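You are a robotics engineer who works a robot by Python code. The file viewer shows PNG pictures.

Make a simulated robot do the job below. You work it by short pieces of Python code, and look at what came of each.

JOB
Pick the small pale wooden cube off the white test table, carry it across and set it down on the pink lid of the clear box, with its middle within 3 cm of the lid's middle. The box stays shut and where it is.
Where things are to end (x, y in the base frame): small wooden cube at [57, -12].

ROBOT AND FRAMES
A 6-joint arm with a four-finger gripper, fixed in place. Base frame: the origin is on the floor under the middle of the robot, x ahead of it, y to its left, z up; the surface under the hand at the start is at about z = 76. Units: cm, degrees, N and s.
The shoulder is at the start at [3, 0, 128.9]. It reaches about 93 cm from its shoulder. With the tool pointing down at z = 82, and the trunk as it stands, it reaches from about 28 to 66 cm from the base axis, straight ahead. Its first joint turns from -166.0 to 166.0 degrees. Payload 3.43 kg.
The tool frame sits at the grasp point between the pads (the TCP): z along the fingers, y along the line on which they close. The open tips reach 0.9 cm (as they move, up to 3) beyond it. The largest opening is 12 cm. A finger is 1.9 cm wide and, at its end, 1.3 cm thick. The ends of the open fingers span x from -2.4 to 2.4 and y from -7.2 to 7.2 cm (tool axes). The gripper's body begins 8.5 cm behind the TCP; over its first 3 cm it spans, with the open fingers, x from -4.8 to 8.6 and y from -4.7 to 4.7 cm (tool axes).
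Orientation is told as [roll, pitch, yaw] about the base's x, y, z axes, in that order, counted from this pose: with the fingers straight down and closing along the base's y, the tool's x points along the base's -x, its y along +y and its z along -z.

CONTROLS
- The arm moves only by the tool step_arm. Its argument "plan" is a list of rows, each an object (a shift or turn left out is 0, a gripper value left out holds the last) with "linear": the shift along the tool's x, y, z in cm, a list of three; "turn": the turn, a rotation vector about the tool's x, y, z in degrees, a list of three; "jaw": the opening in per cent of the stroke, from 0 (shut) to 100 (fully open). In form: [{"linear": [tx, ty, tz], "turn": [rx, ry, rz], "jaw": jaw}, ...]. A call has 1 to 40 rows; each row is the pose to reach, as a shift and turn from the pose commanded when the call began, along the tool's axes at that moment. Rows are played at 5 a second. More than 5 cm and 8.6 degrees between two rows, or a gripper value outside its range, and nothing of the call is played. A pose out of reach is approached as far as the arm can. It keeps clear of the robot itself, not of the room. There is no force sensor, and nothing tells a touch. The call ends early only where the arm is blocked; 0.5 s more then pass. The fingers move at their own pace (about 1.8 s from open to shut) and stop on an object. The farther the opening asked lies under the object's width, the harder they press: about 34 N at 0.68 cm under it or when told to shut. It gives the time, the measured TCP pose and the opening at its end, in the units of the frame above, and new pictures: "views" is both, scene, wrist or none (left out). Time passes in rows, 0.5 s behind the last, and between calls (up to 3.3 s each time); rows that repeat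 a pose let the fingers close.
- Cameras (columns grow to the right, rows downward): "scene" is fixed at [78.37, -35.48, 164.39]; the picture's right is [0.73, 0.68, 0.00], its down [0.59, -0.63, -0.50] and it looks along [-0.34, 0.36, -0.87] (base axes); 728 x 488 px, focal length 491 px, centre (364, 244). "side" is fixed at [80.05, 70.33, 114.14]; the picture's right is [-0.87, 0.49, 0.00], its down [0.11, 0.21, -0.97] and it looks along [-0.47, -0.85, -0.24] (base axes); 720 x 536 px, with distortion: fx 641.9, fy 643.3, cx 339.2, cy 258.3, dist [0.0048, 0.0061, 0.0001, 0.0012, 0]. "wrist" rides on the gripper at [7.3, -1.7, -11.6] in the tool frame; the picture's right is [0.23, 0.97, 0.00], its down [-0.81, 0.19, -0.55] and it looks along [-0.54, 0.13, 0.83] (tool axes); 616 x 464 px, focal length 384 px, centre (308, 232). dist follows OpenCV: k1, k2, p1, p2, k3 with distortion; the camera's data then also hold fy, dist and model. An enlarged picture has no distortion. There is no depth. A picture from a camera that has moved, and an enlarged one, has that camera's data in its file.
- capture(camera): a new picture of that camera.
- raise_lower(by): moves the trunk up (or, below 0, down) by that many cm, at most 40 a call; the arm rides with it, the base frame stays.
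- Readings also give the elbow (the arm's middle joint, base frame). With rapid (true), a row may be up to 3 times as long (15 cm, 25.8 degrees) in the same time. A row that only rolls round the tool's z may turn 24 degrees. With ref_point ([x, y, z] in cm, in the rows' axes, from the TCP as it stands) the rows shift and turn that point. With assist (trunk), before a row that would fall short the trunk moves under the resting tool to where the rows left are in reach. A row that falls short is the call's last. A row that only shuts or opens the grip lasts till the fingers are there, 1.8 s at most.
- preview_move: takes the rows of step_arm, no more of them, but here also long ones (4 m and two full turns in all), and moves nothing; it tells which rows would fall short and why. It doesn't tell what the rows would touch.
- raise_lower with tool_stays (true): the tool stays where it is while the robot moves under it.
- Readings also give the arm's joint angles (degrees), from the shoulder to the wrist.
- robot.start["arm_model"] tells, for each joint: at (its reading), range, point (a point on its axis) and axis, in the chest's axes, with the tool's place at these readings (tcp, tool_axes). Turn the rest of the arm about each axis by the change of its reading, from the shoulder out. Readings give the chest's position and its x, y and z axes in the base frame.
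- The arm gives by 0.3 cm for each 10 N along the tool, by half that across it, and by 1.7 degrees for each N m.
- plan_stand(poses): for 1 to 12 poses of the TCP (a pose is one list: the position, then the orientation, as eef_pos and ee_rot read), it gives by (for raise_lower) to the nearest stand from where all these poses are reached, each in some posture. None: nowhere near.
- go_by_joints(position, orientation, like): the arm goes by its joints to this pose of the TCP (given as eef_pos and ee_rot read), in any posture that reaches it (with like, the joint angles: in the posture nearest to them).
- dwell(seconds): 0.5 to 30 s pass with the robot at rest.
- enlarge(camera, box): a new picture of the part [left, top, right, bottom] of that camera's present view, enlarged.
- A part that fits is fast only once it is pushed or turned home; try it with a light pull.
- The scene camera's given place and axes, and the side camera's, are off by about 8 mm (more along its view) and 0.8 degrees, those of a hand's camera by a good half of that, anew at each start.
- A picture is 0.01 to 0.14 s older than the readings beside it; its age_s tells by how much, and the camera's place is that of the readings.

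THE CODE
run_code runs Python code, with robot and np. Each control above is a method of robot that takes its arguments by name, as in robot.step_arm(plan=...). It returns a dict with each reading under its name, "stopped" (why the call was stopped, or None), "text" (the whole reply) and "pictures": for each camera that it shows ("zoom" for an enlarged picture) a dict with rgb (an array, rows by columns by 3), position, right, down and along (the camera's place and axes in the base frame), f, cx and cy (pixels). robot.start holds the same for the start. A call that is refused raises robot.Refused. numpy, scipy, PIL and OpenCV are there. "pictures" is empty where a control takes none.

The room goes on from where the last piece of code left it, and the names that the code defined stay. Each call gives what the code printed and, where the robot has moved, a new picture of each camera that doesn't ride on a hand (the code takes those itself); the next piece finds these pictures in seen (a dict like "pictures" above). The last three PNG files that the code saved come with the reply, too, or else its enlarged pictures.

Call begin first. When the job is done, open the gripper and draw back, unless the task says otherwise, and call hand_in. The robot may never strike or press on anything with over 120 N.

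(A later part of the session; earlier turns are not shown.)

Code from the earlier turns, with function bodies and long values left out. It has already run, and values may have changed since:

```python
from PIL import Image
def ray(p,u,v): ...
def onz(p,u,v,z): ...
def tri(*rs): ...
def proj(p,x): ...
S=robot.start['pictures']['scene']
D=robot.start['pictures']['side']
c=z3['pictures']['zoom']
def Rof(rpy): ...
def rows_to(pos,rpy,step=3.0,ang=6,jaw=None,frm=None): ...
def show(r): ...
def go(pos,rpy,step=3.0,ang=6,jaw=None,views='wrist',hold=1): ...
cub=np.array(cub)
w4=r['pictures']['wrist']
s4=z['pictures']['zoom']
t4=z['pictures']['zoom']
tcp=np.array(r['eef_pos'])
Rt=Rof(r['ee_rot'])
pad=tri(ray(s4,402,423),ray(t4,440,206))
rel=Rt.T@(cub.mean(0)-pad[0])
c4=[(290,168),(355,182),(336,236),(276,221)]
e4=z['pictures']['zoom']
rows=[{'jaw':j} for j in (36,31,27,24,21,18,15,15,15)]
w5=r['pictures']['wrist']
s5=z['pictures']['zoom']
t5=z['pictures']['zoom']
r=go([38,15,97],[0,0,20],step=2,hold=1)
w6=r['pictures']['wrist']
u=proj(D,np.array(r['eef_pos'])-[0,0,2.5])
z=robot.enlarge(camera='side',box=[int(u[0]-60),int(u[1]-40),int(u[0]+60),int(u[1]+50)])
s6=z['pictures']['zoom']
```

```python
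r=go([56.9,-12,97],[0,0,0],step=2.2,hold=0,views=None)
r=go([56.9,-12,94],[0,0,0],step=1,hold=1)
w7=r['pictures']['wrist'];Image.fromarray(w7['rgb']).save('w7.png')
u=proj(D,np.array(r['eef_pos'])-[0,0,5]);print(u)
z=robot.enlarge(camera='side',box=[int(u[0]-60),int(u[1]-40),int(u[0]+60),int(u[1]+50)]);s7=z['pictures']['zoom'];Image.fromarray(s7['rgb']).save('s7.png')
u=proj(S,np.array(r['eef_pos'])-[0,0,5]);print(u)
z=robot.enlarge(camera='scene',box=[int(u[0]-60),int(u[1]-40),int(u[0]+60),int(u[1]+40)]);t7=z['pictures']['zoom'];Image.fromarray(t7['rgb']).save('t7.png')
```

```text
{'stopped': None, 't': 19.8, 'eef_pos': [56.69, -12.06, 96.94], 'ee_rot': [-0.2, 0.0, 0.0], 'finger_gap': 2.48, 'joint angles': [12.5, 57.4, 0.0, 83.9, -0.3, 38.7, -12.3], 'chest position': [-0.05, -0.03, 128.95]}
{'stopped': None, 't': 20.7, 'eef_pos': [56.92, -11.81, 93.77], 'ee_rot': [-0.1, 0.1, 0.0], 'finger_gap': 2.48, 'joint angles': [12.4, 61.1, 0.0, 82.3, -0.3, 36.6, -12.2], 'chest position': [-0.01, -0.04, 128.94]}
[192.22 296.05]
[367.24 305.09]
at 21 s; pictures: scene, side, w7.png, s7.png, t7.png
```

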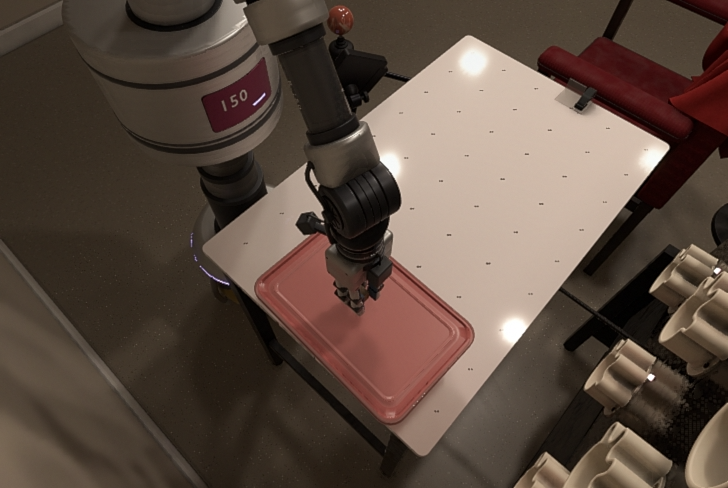

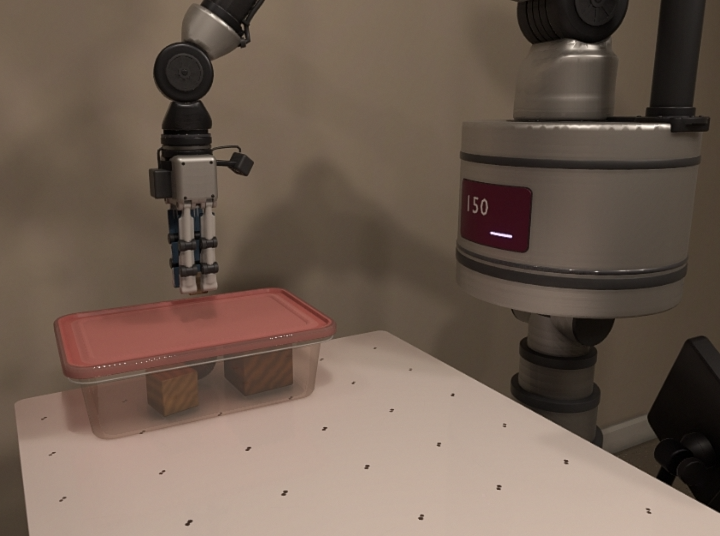

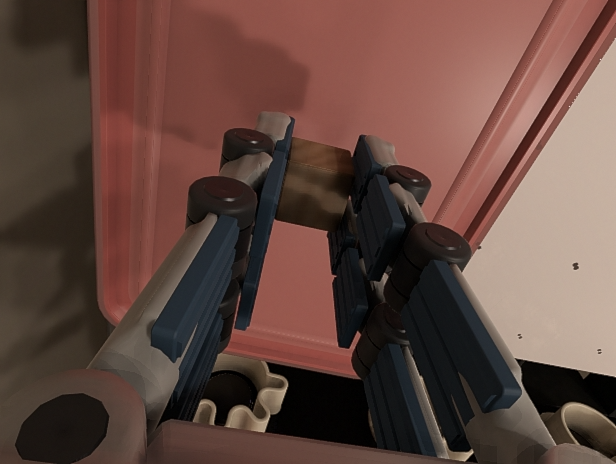

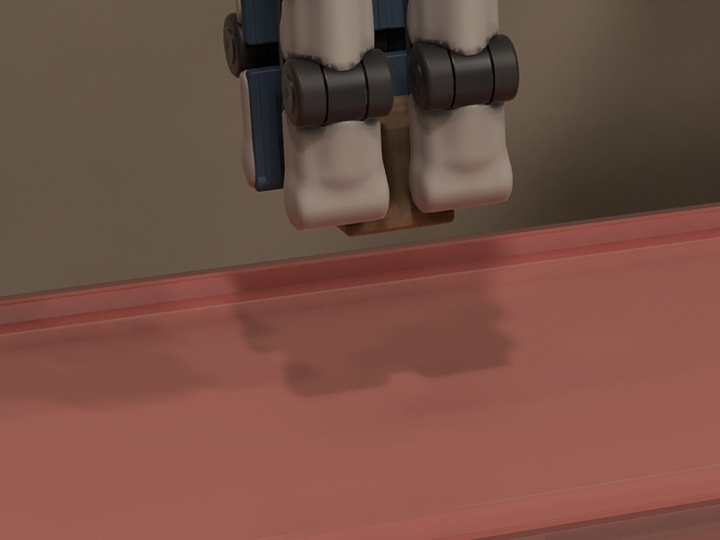

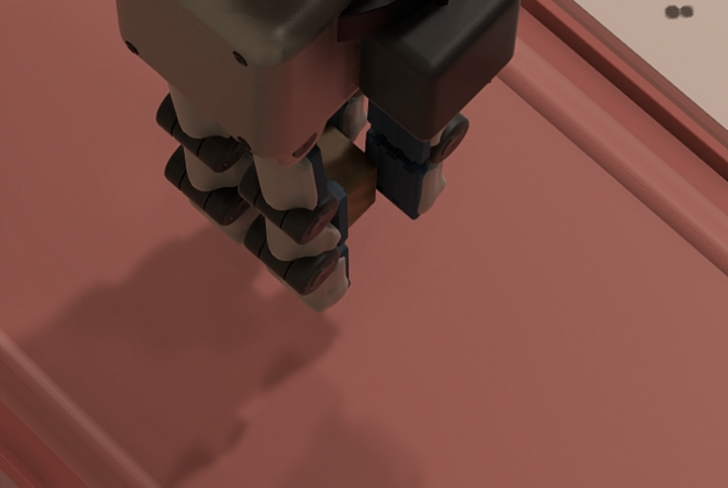

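```python
tcp=np.array(r['eef_pos'])
print('pad',tri(ray(s7,262,190),ray(t7,349,284)), 'expected',tcp+[2.4,-1.25,-2.9])
print('cube corner',tri(ray(s7,349,236),ray(t7,374,203)),'expected',tcp+[1.25,1.25,-3.6])
z=robot.enlarge(camera='side',box=[45,295,165,385]);s8=z['pictures']['zoom'];Image.fromarray(s8['rgb']).save('s8.png')
z=robot.enlarge(camera='side',box=[225,270,345,360]);s9=z['pictures']['zoom'];Image.fromarray(s9['rgb']).save('s9.png')
z=robot.enlarge(camera='scene',box=[335,310,505,425]);t8=z['pictures']['zoom'];Image.fromarray(t8['rgb']).save('t8.png')
```

```text
pad (array([ 58.2 , -13.42,  89.92]), [0.48255629599316086, 0.4825562959931433]) expected [ 59.32 -13.06  90.87]
cube corner (array([ 56.92, -11.05,  89.28]), [0.49920743130489353, 0.49920743130488354]) expected [ 58.17 -10.56  90.17]
at 21 s; pictures: s8.png, s9.png, t8.png
```

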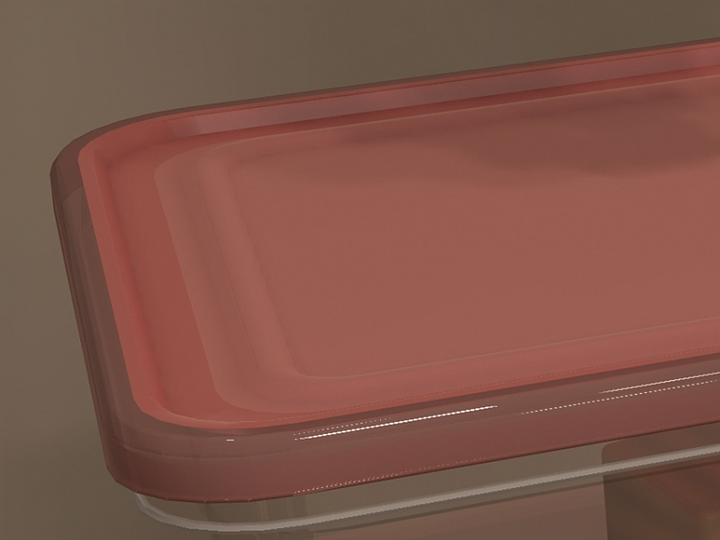

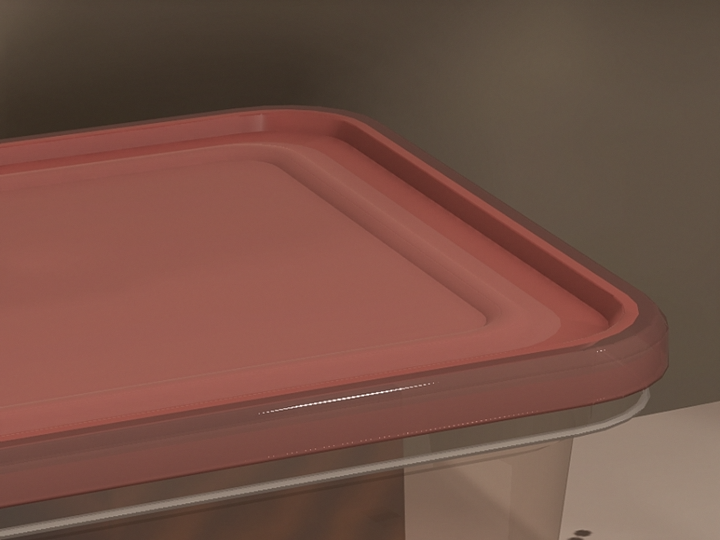

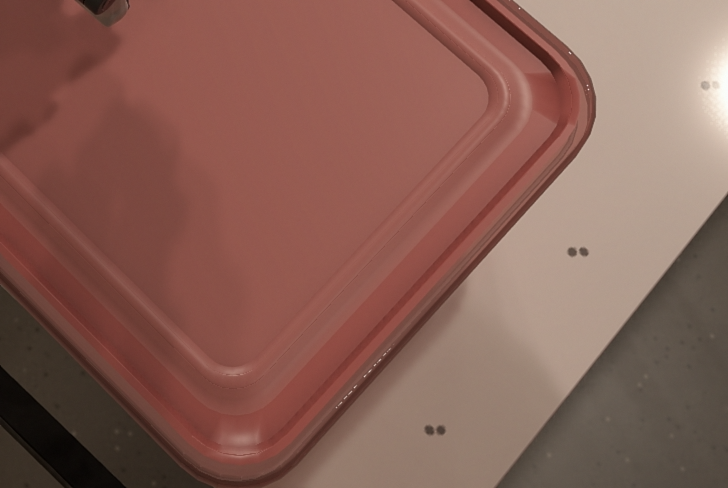

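```python
L=[tri(ray(s8,298,371),ray(t8,486,103)),tri(ray(s8,240,166),ray(t8,232,365)),tri(ray(s9,482,322),ray(c,308,68)),tri(ray(s9,264,163),ray(c,184,182))]
for l in L:print(l)
m=np.mean([l[0] for l in L],0);print(m)
cc=np.array([56.92,-11.05,89.28])-[1.25,1.25,0];print('lid mid minus cube bottom mid',m-cc)
```

```text
(array([70.15, -5.26, 85.21]), [0.6051322207312478, 0.6051322207312758])
(array([ 69.36, -19.66,  84.84]), [0.4393480928393966, 0.4393480928393799])
(array([43.09, -4.45, 85.02]), [0.527360871980753, 0.5273608719807483])
(array([ 42.63, -19.12,  84.55]), [0.07844029214888676, 0.07844029214888971])
[ 56.31 -12.12  84.9 ]
lid mid minus cube bottom mid [ 0.64  0.18 -4.38]
at 21 s; pictures: none, as the robot has not moved
```

```python
def look(tag):
    global sv,tv,wv
    p=np.array(r['eef_pos'])-[1,0.4,4]
    u=proj(D,p)
    sv=robot.enlarge(camera='side',box=[int(u[0]-48),int(u[1]-32),int(u[0]+48),int(u[1]+40)])['pictures']['zoom'];Image.fromarray(sv['rgb']).save(f's{tag}.png')
    u=proj(S,p)
    tv=robot.enlarge(camera='scene',box=[int(u[0]-54),int(u[1]-36),int(u[0]+54),int(u[1]+36)])['pictures']['zoom'];Image.fromarray(tv['rgb']).save(f't{tag}.png')
    wv=robot.enlarge(camera='wrist',box=[200,60,440,240])['pictures']['zoom'];Image.fromarray(wv['rgb']).save(f'w{tag}.png')
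r=go([57.15,-12.05,90.4],[0,0,0],step=0.6,hold=1,views=None)
look('10')
```

```text
{'stopped': None, 't': 22.5, 'eef_pos': [57.29, -11.99, 90.37], 'ee_rot': [-0.2, 0.1, 0.0], 'finger_gap': 2.48, 'joint angles': [12.5, 66.2, 0.0, 79.0, -0.3, 34.9, -12.3], 'chest position': [-0.05, -0.04, 128.95]}
at 23 s; pictures: scene, side, s10.png, t10.png, w10.png
```

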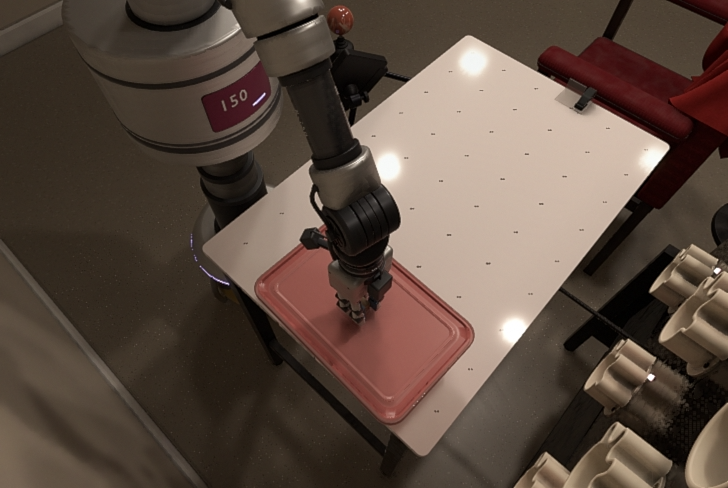

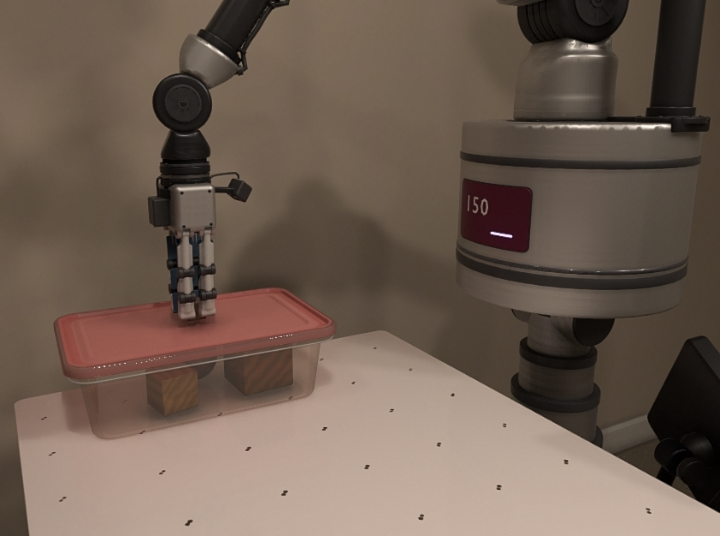

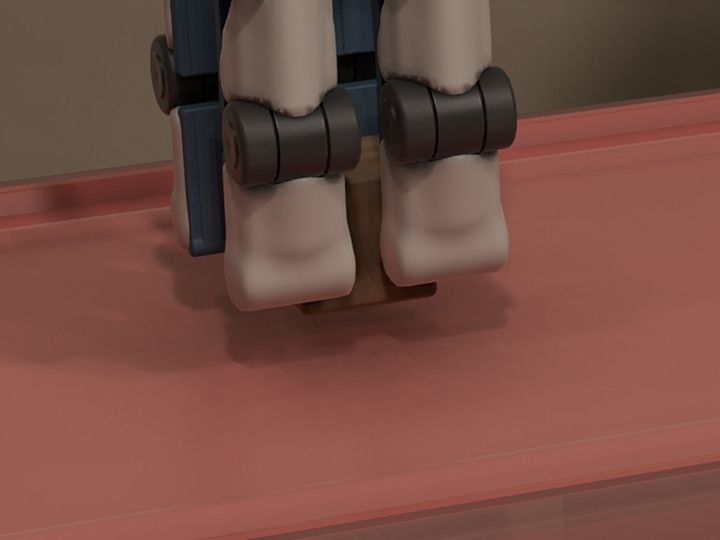

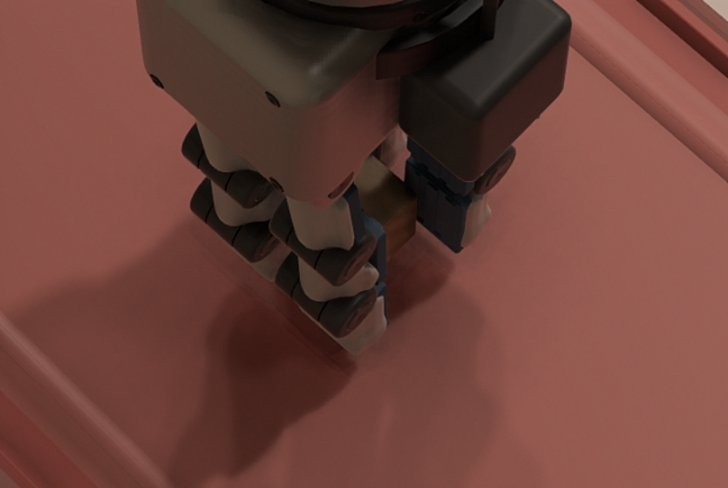

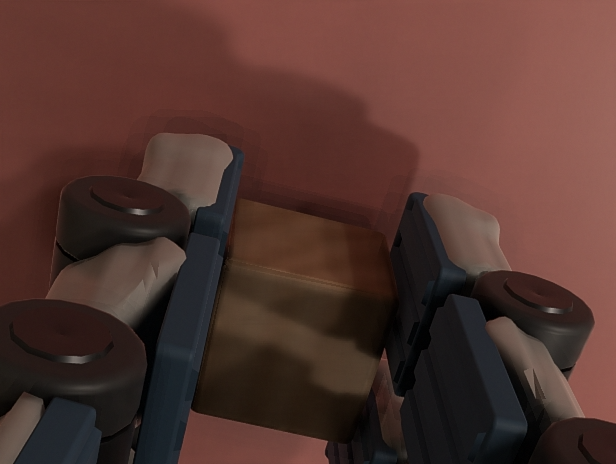

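```python
r=go([57.15,-12.05,89.9],[0,0,0],step=0.25,hold=1,views=None)
look('11')
```

```text
{'stopped': None, 't': 23.2, 'eef_pos': [57.21, -12.06, 89.88], 'ee_rot': [-0.1, 0.1, 0.0], 'finger_gap': 2.48, 'joint angles': [12.5, 66.8, 0.0, 78.5, -0.3, 34.8, -12.3], 'chest position': [-0.04, -0.04, 128.94]}
at 23 s; pictures: scene, side, s11.png, t11.png, w11.png
```

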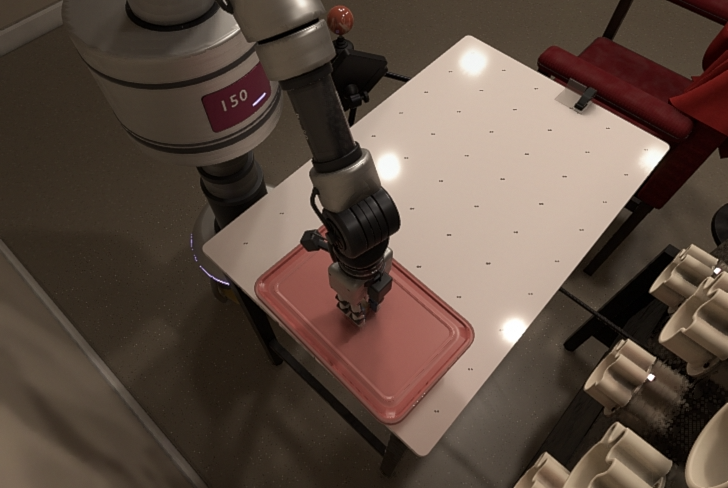

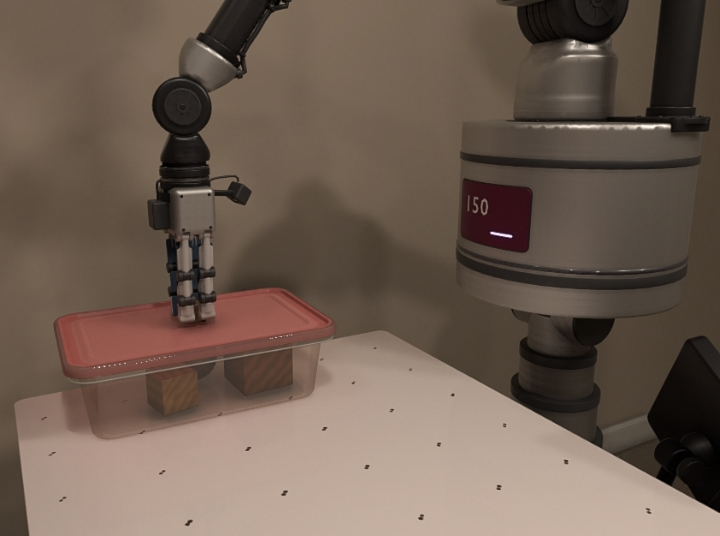

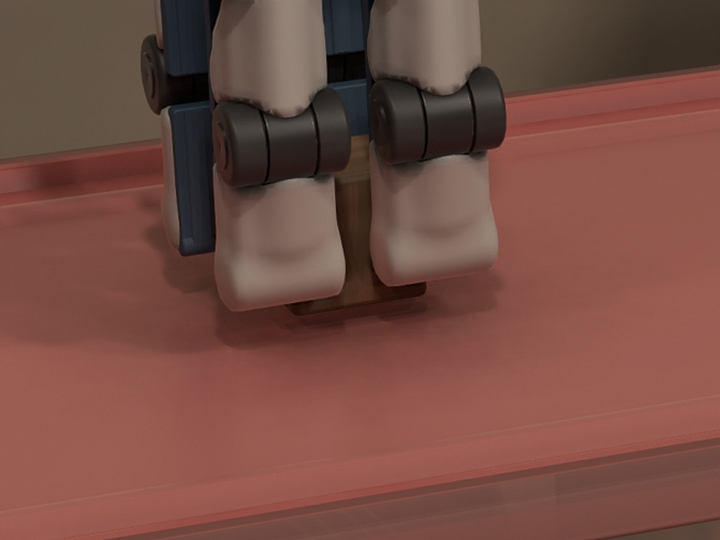

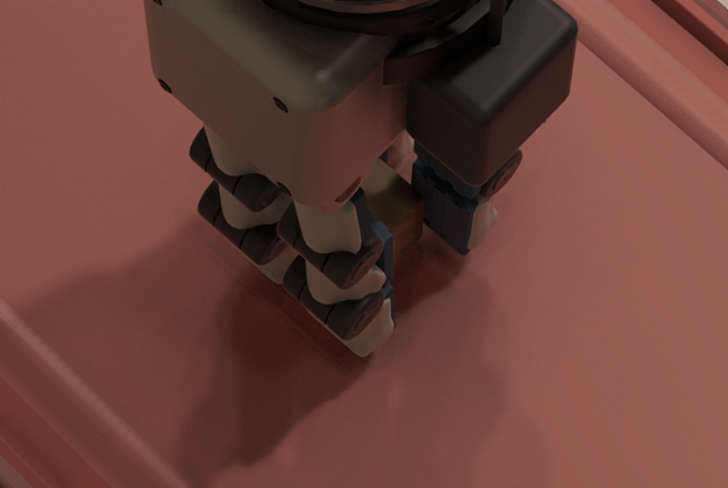

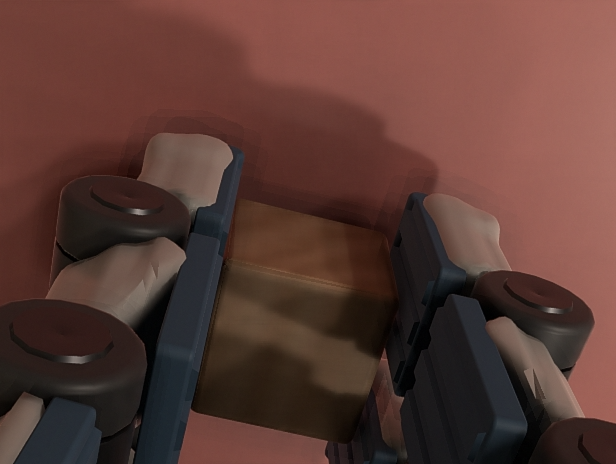

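```python
r=go([57.15,-12.05,89.45],[0,0,0],step=0.15,hold=1,views=None)
look('12')
```

```text
{'stopped': None, 't': 24.3, 'eef_pos': [57.2, -12.01, 89.89], 'ee_rot': [-0.2, 0.0, 0.0], 'finger_gap': 2.48, 'joint angles': [12.5, 67.0, 0.0, 78.3, -0.3, 34.7, -12.3], 'chest position': [-0.16, -0.02, 128.81]}
at 24 s; pictures: scene, side, s12.png, t12.png, w12.png
```

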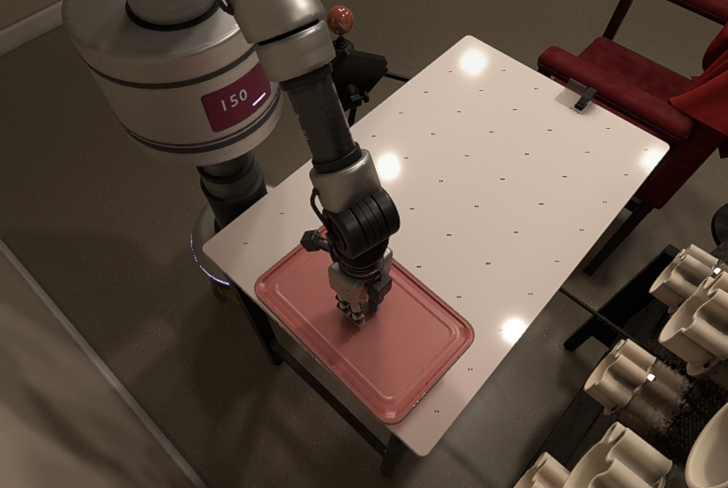

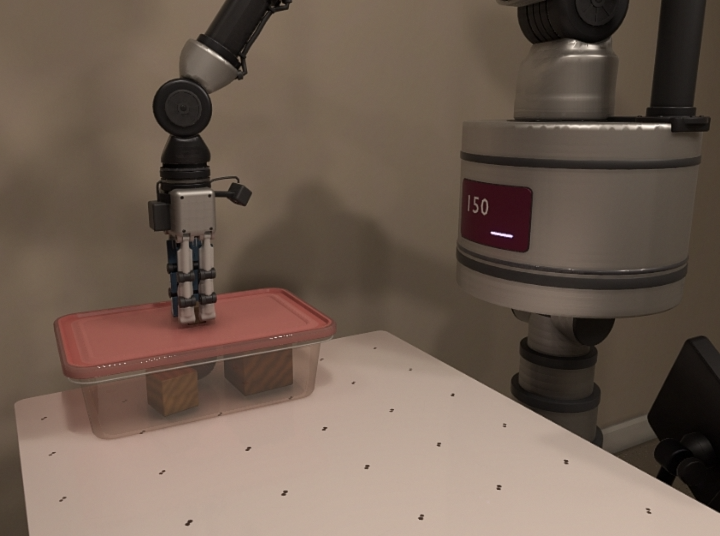

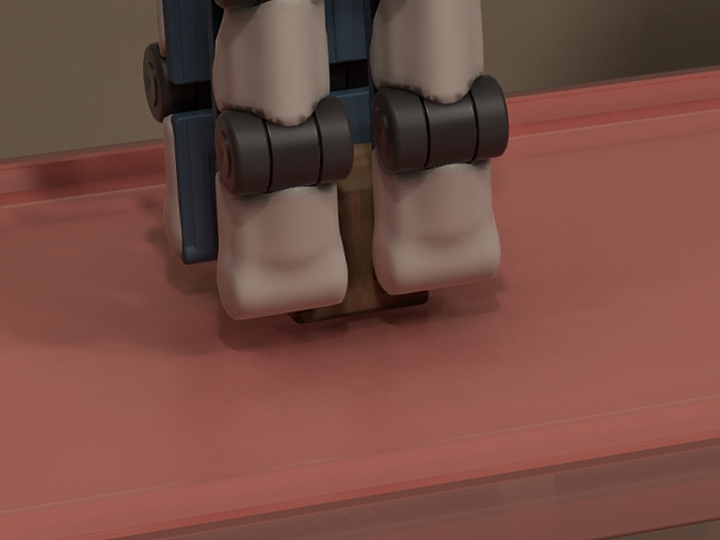

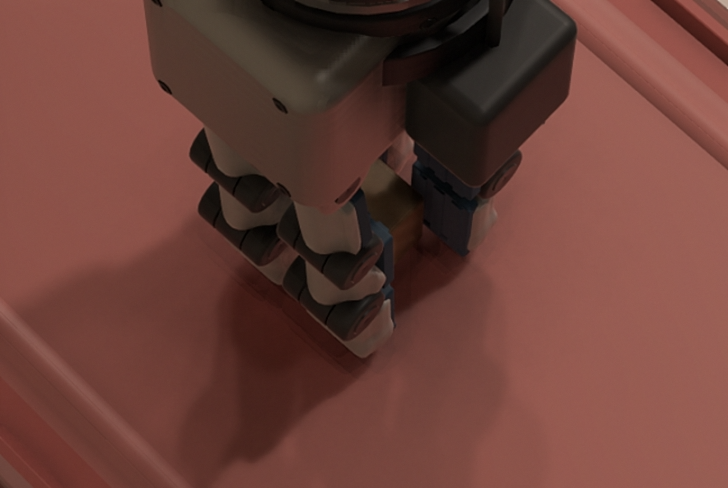

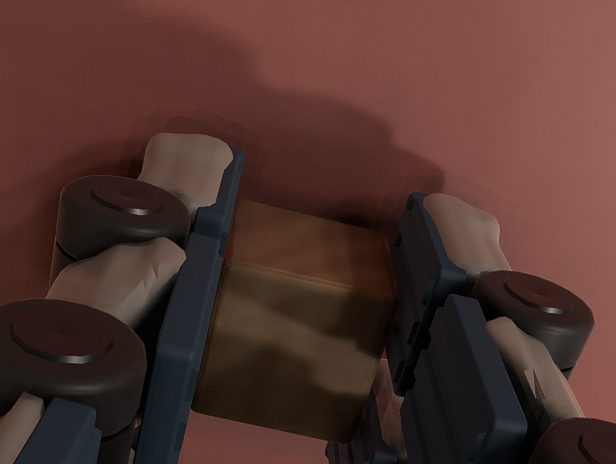

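```python
r=go([57.15,-12.05,89.65],[0,0,0],hold=1,views=None)
r=robot.step_arm(plan=[{'jaw':j} for j in (18,21,24,28,34,42,50,50)]);show(r)
look('13')
```

```text
{'stopped': None, 't': 24.8, 'eef_pos': [57.18, -12.01, 89.89], 'ee_rot': [-0.2, -0.1, 0.0], 'finger_gap': 2.48, 'joint angles': [12.5, 66.8, 0.0, 78.7, -0.2, 34.3, -12.4], 'chest position': [-0.11, -0.02, 128.8]}
{'stopped': None, 't': 27.8, 'eef_pos': [57.11, -12.05, 89.69], 'ee_rot': [-0.1, -0.2, 0.0], 'finger_gap': 5.97, 'joint angles': [12.6, 66.8, 0.0, 79.1, -0.1, 33.9, -12.5], 'chest position': [0.05, -0.05, 128.85]}
at 28 s; pictures: scene, side, s13.png, t13.png, w13.png
```

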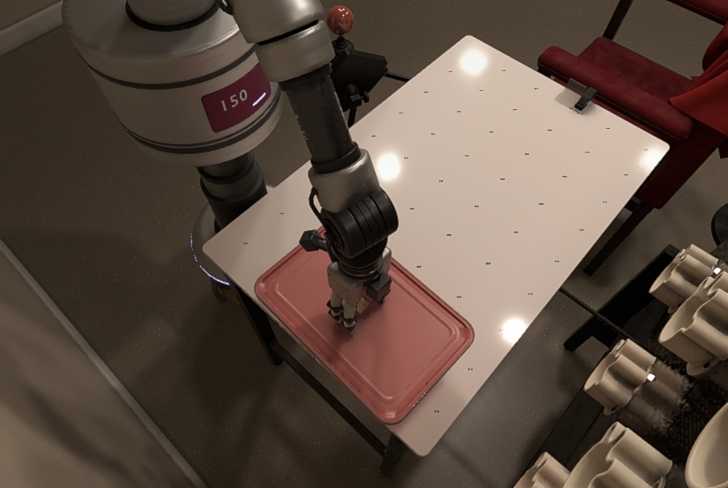

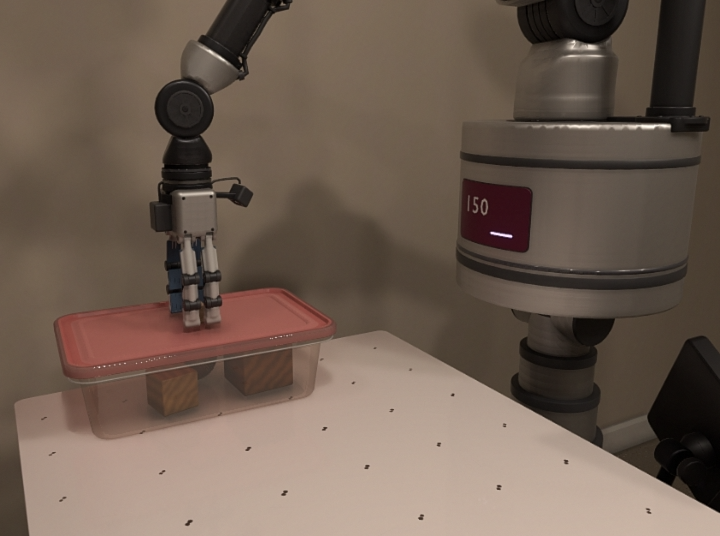

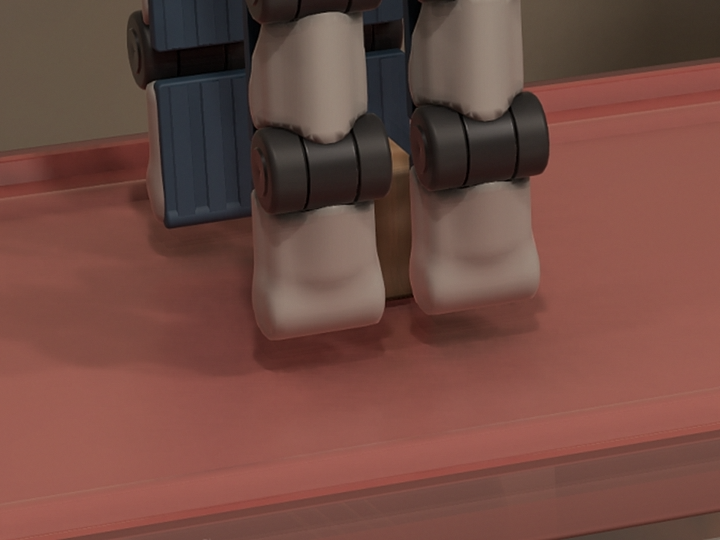

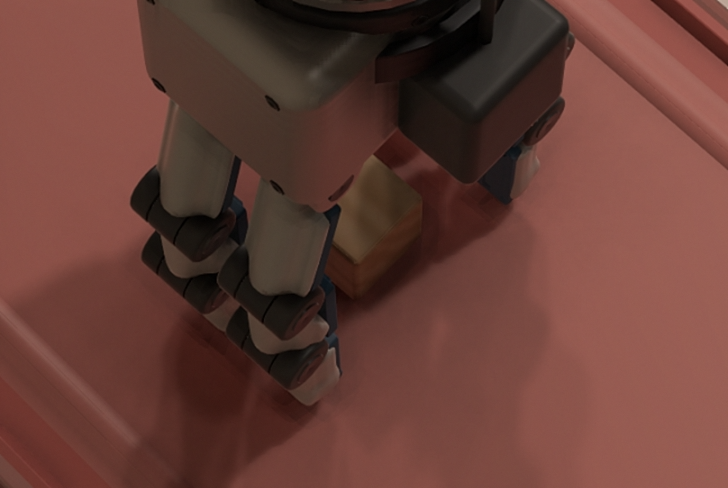

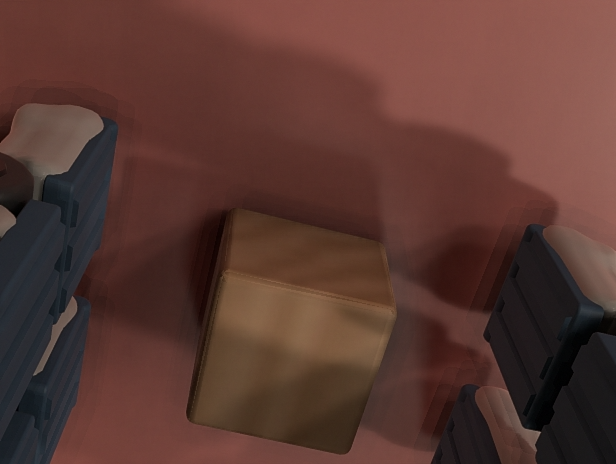

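```python
r=go([57.15,-12.05,102],[0,0,0],step=1.5,hold=0,views=None)
r=go([52.9,17.5,109.7],[0,0,0],step=3,jaw=100,hold=1,views=None)
f1=robot.enlarge(camera='scene',box=[240,205,490,435])['pictures']['zoom']
f2=robot.enlarge(camera='side',box=[40,260,350,450])['pictures']['zoom']
Image.fromarray(f1['rgb']).save('f1.png');Image.fromarray(f2['rgb']).save('f2.png')
Image.fromarray(np.clip(np.abs(f1['rgb'].astype(int)-c['rgb'])*4,0,255).astype('uint8')).save('f3.png')
print(proj(f1,m),proj(f1,m+[0,0,2.5]),proj(f2,m),proj(f2,m+[0,0,2.5]))
```

```text
{'stopped': None, 't': 30.1, 'eef_pos': [57.12, -12.08, 101.85], 'ee_rot': [-0.1, -0.2, 0.0], 'finger_gap': 5.97, 'joint angles': [12.5, 51.9, 0.0, 84.4, -0.1, 43.5, -12.5], 'chest position': [0.06, -0.05, 128.85]}
{'stopped': None, 't': 33.0, 'eef_pos': [52.99, 17.46, 109.58], 'ee_rot': [0.0, -0.1, 0.0], 'finger_gap': 11.99, 'joint angles': [-19.3, 40.9, 0.0, 90.5, -0.1, 48.5, 19.3], 'chest position': [0.05, -0.04, 128.85]}
[360.41 228.69] [360.37 216.79] [365.81 193.22] [363.59 152.83]
at 33 s; pictures: scene, side, f1.png, f2.png, f3.png
```

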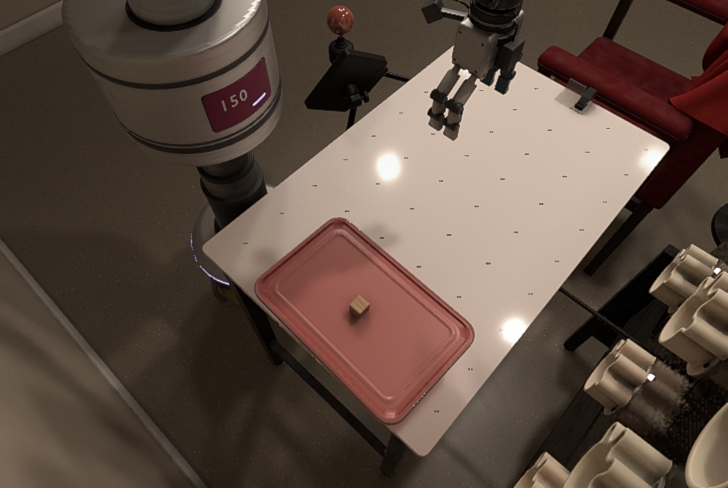

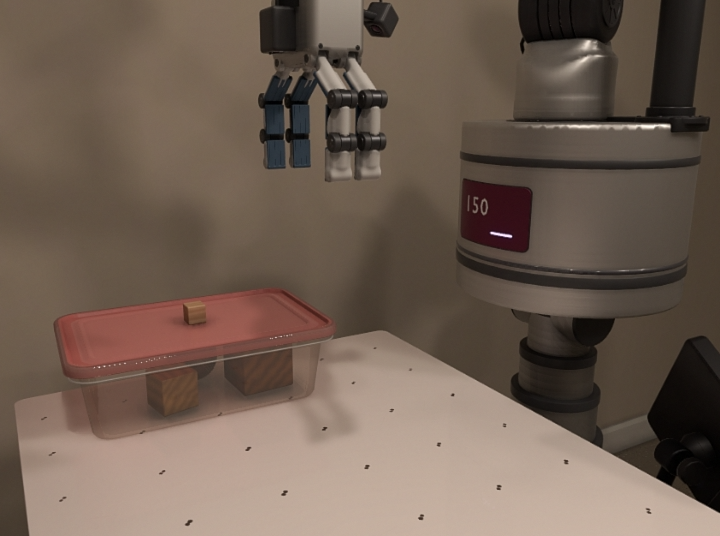

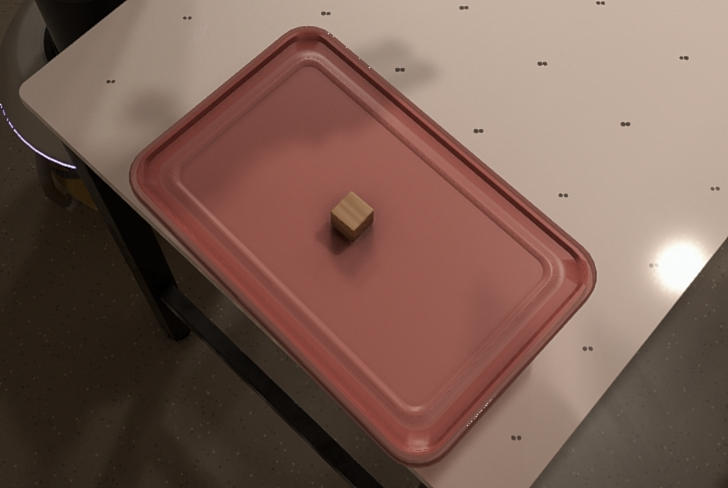

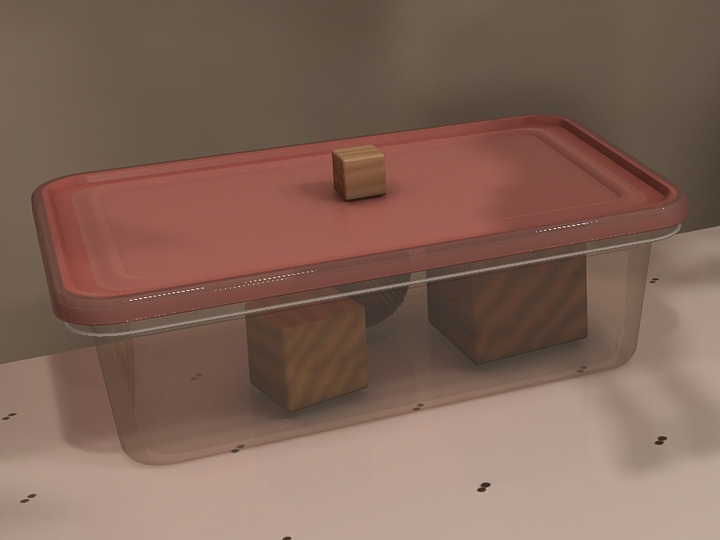

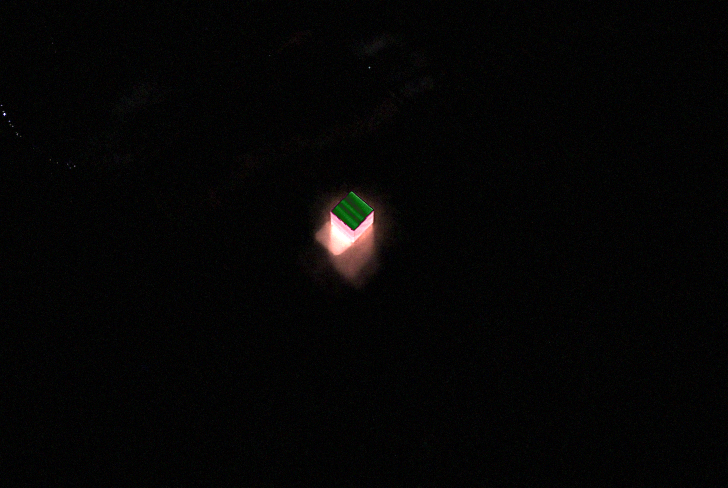

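```python
x=tri(ray(f1,352,211),ray(f2,358,151))[0];print(x,x-m,np.linalg.norm((x-m)[:2]))
```

```text
[ 56.06 -12.41  87.61] [-0.25 -0.29  2.7 ] 0.37882146969695873
at 33 s; pictures: none, as the robot has not moved
```

Request:
hand_in()

```text
Handed in.
```

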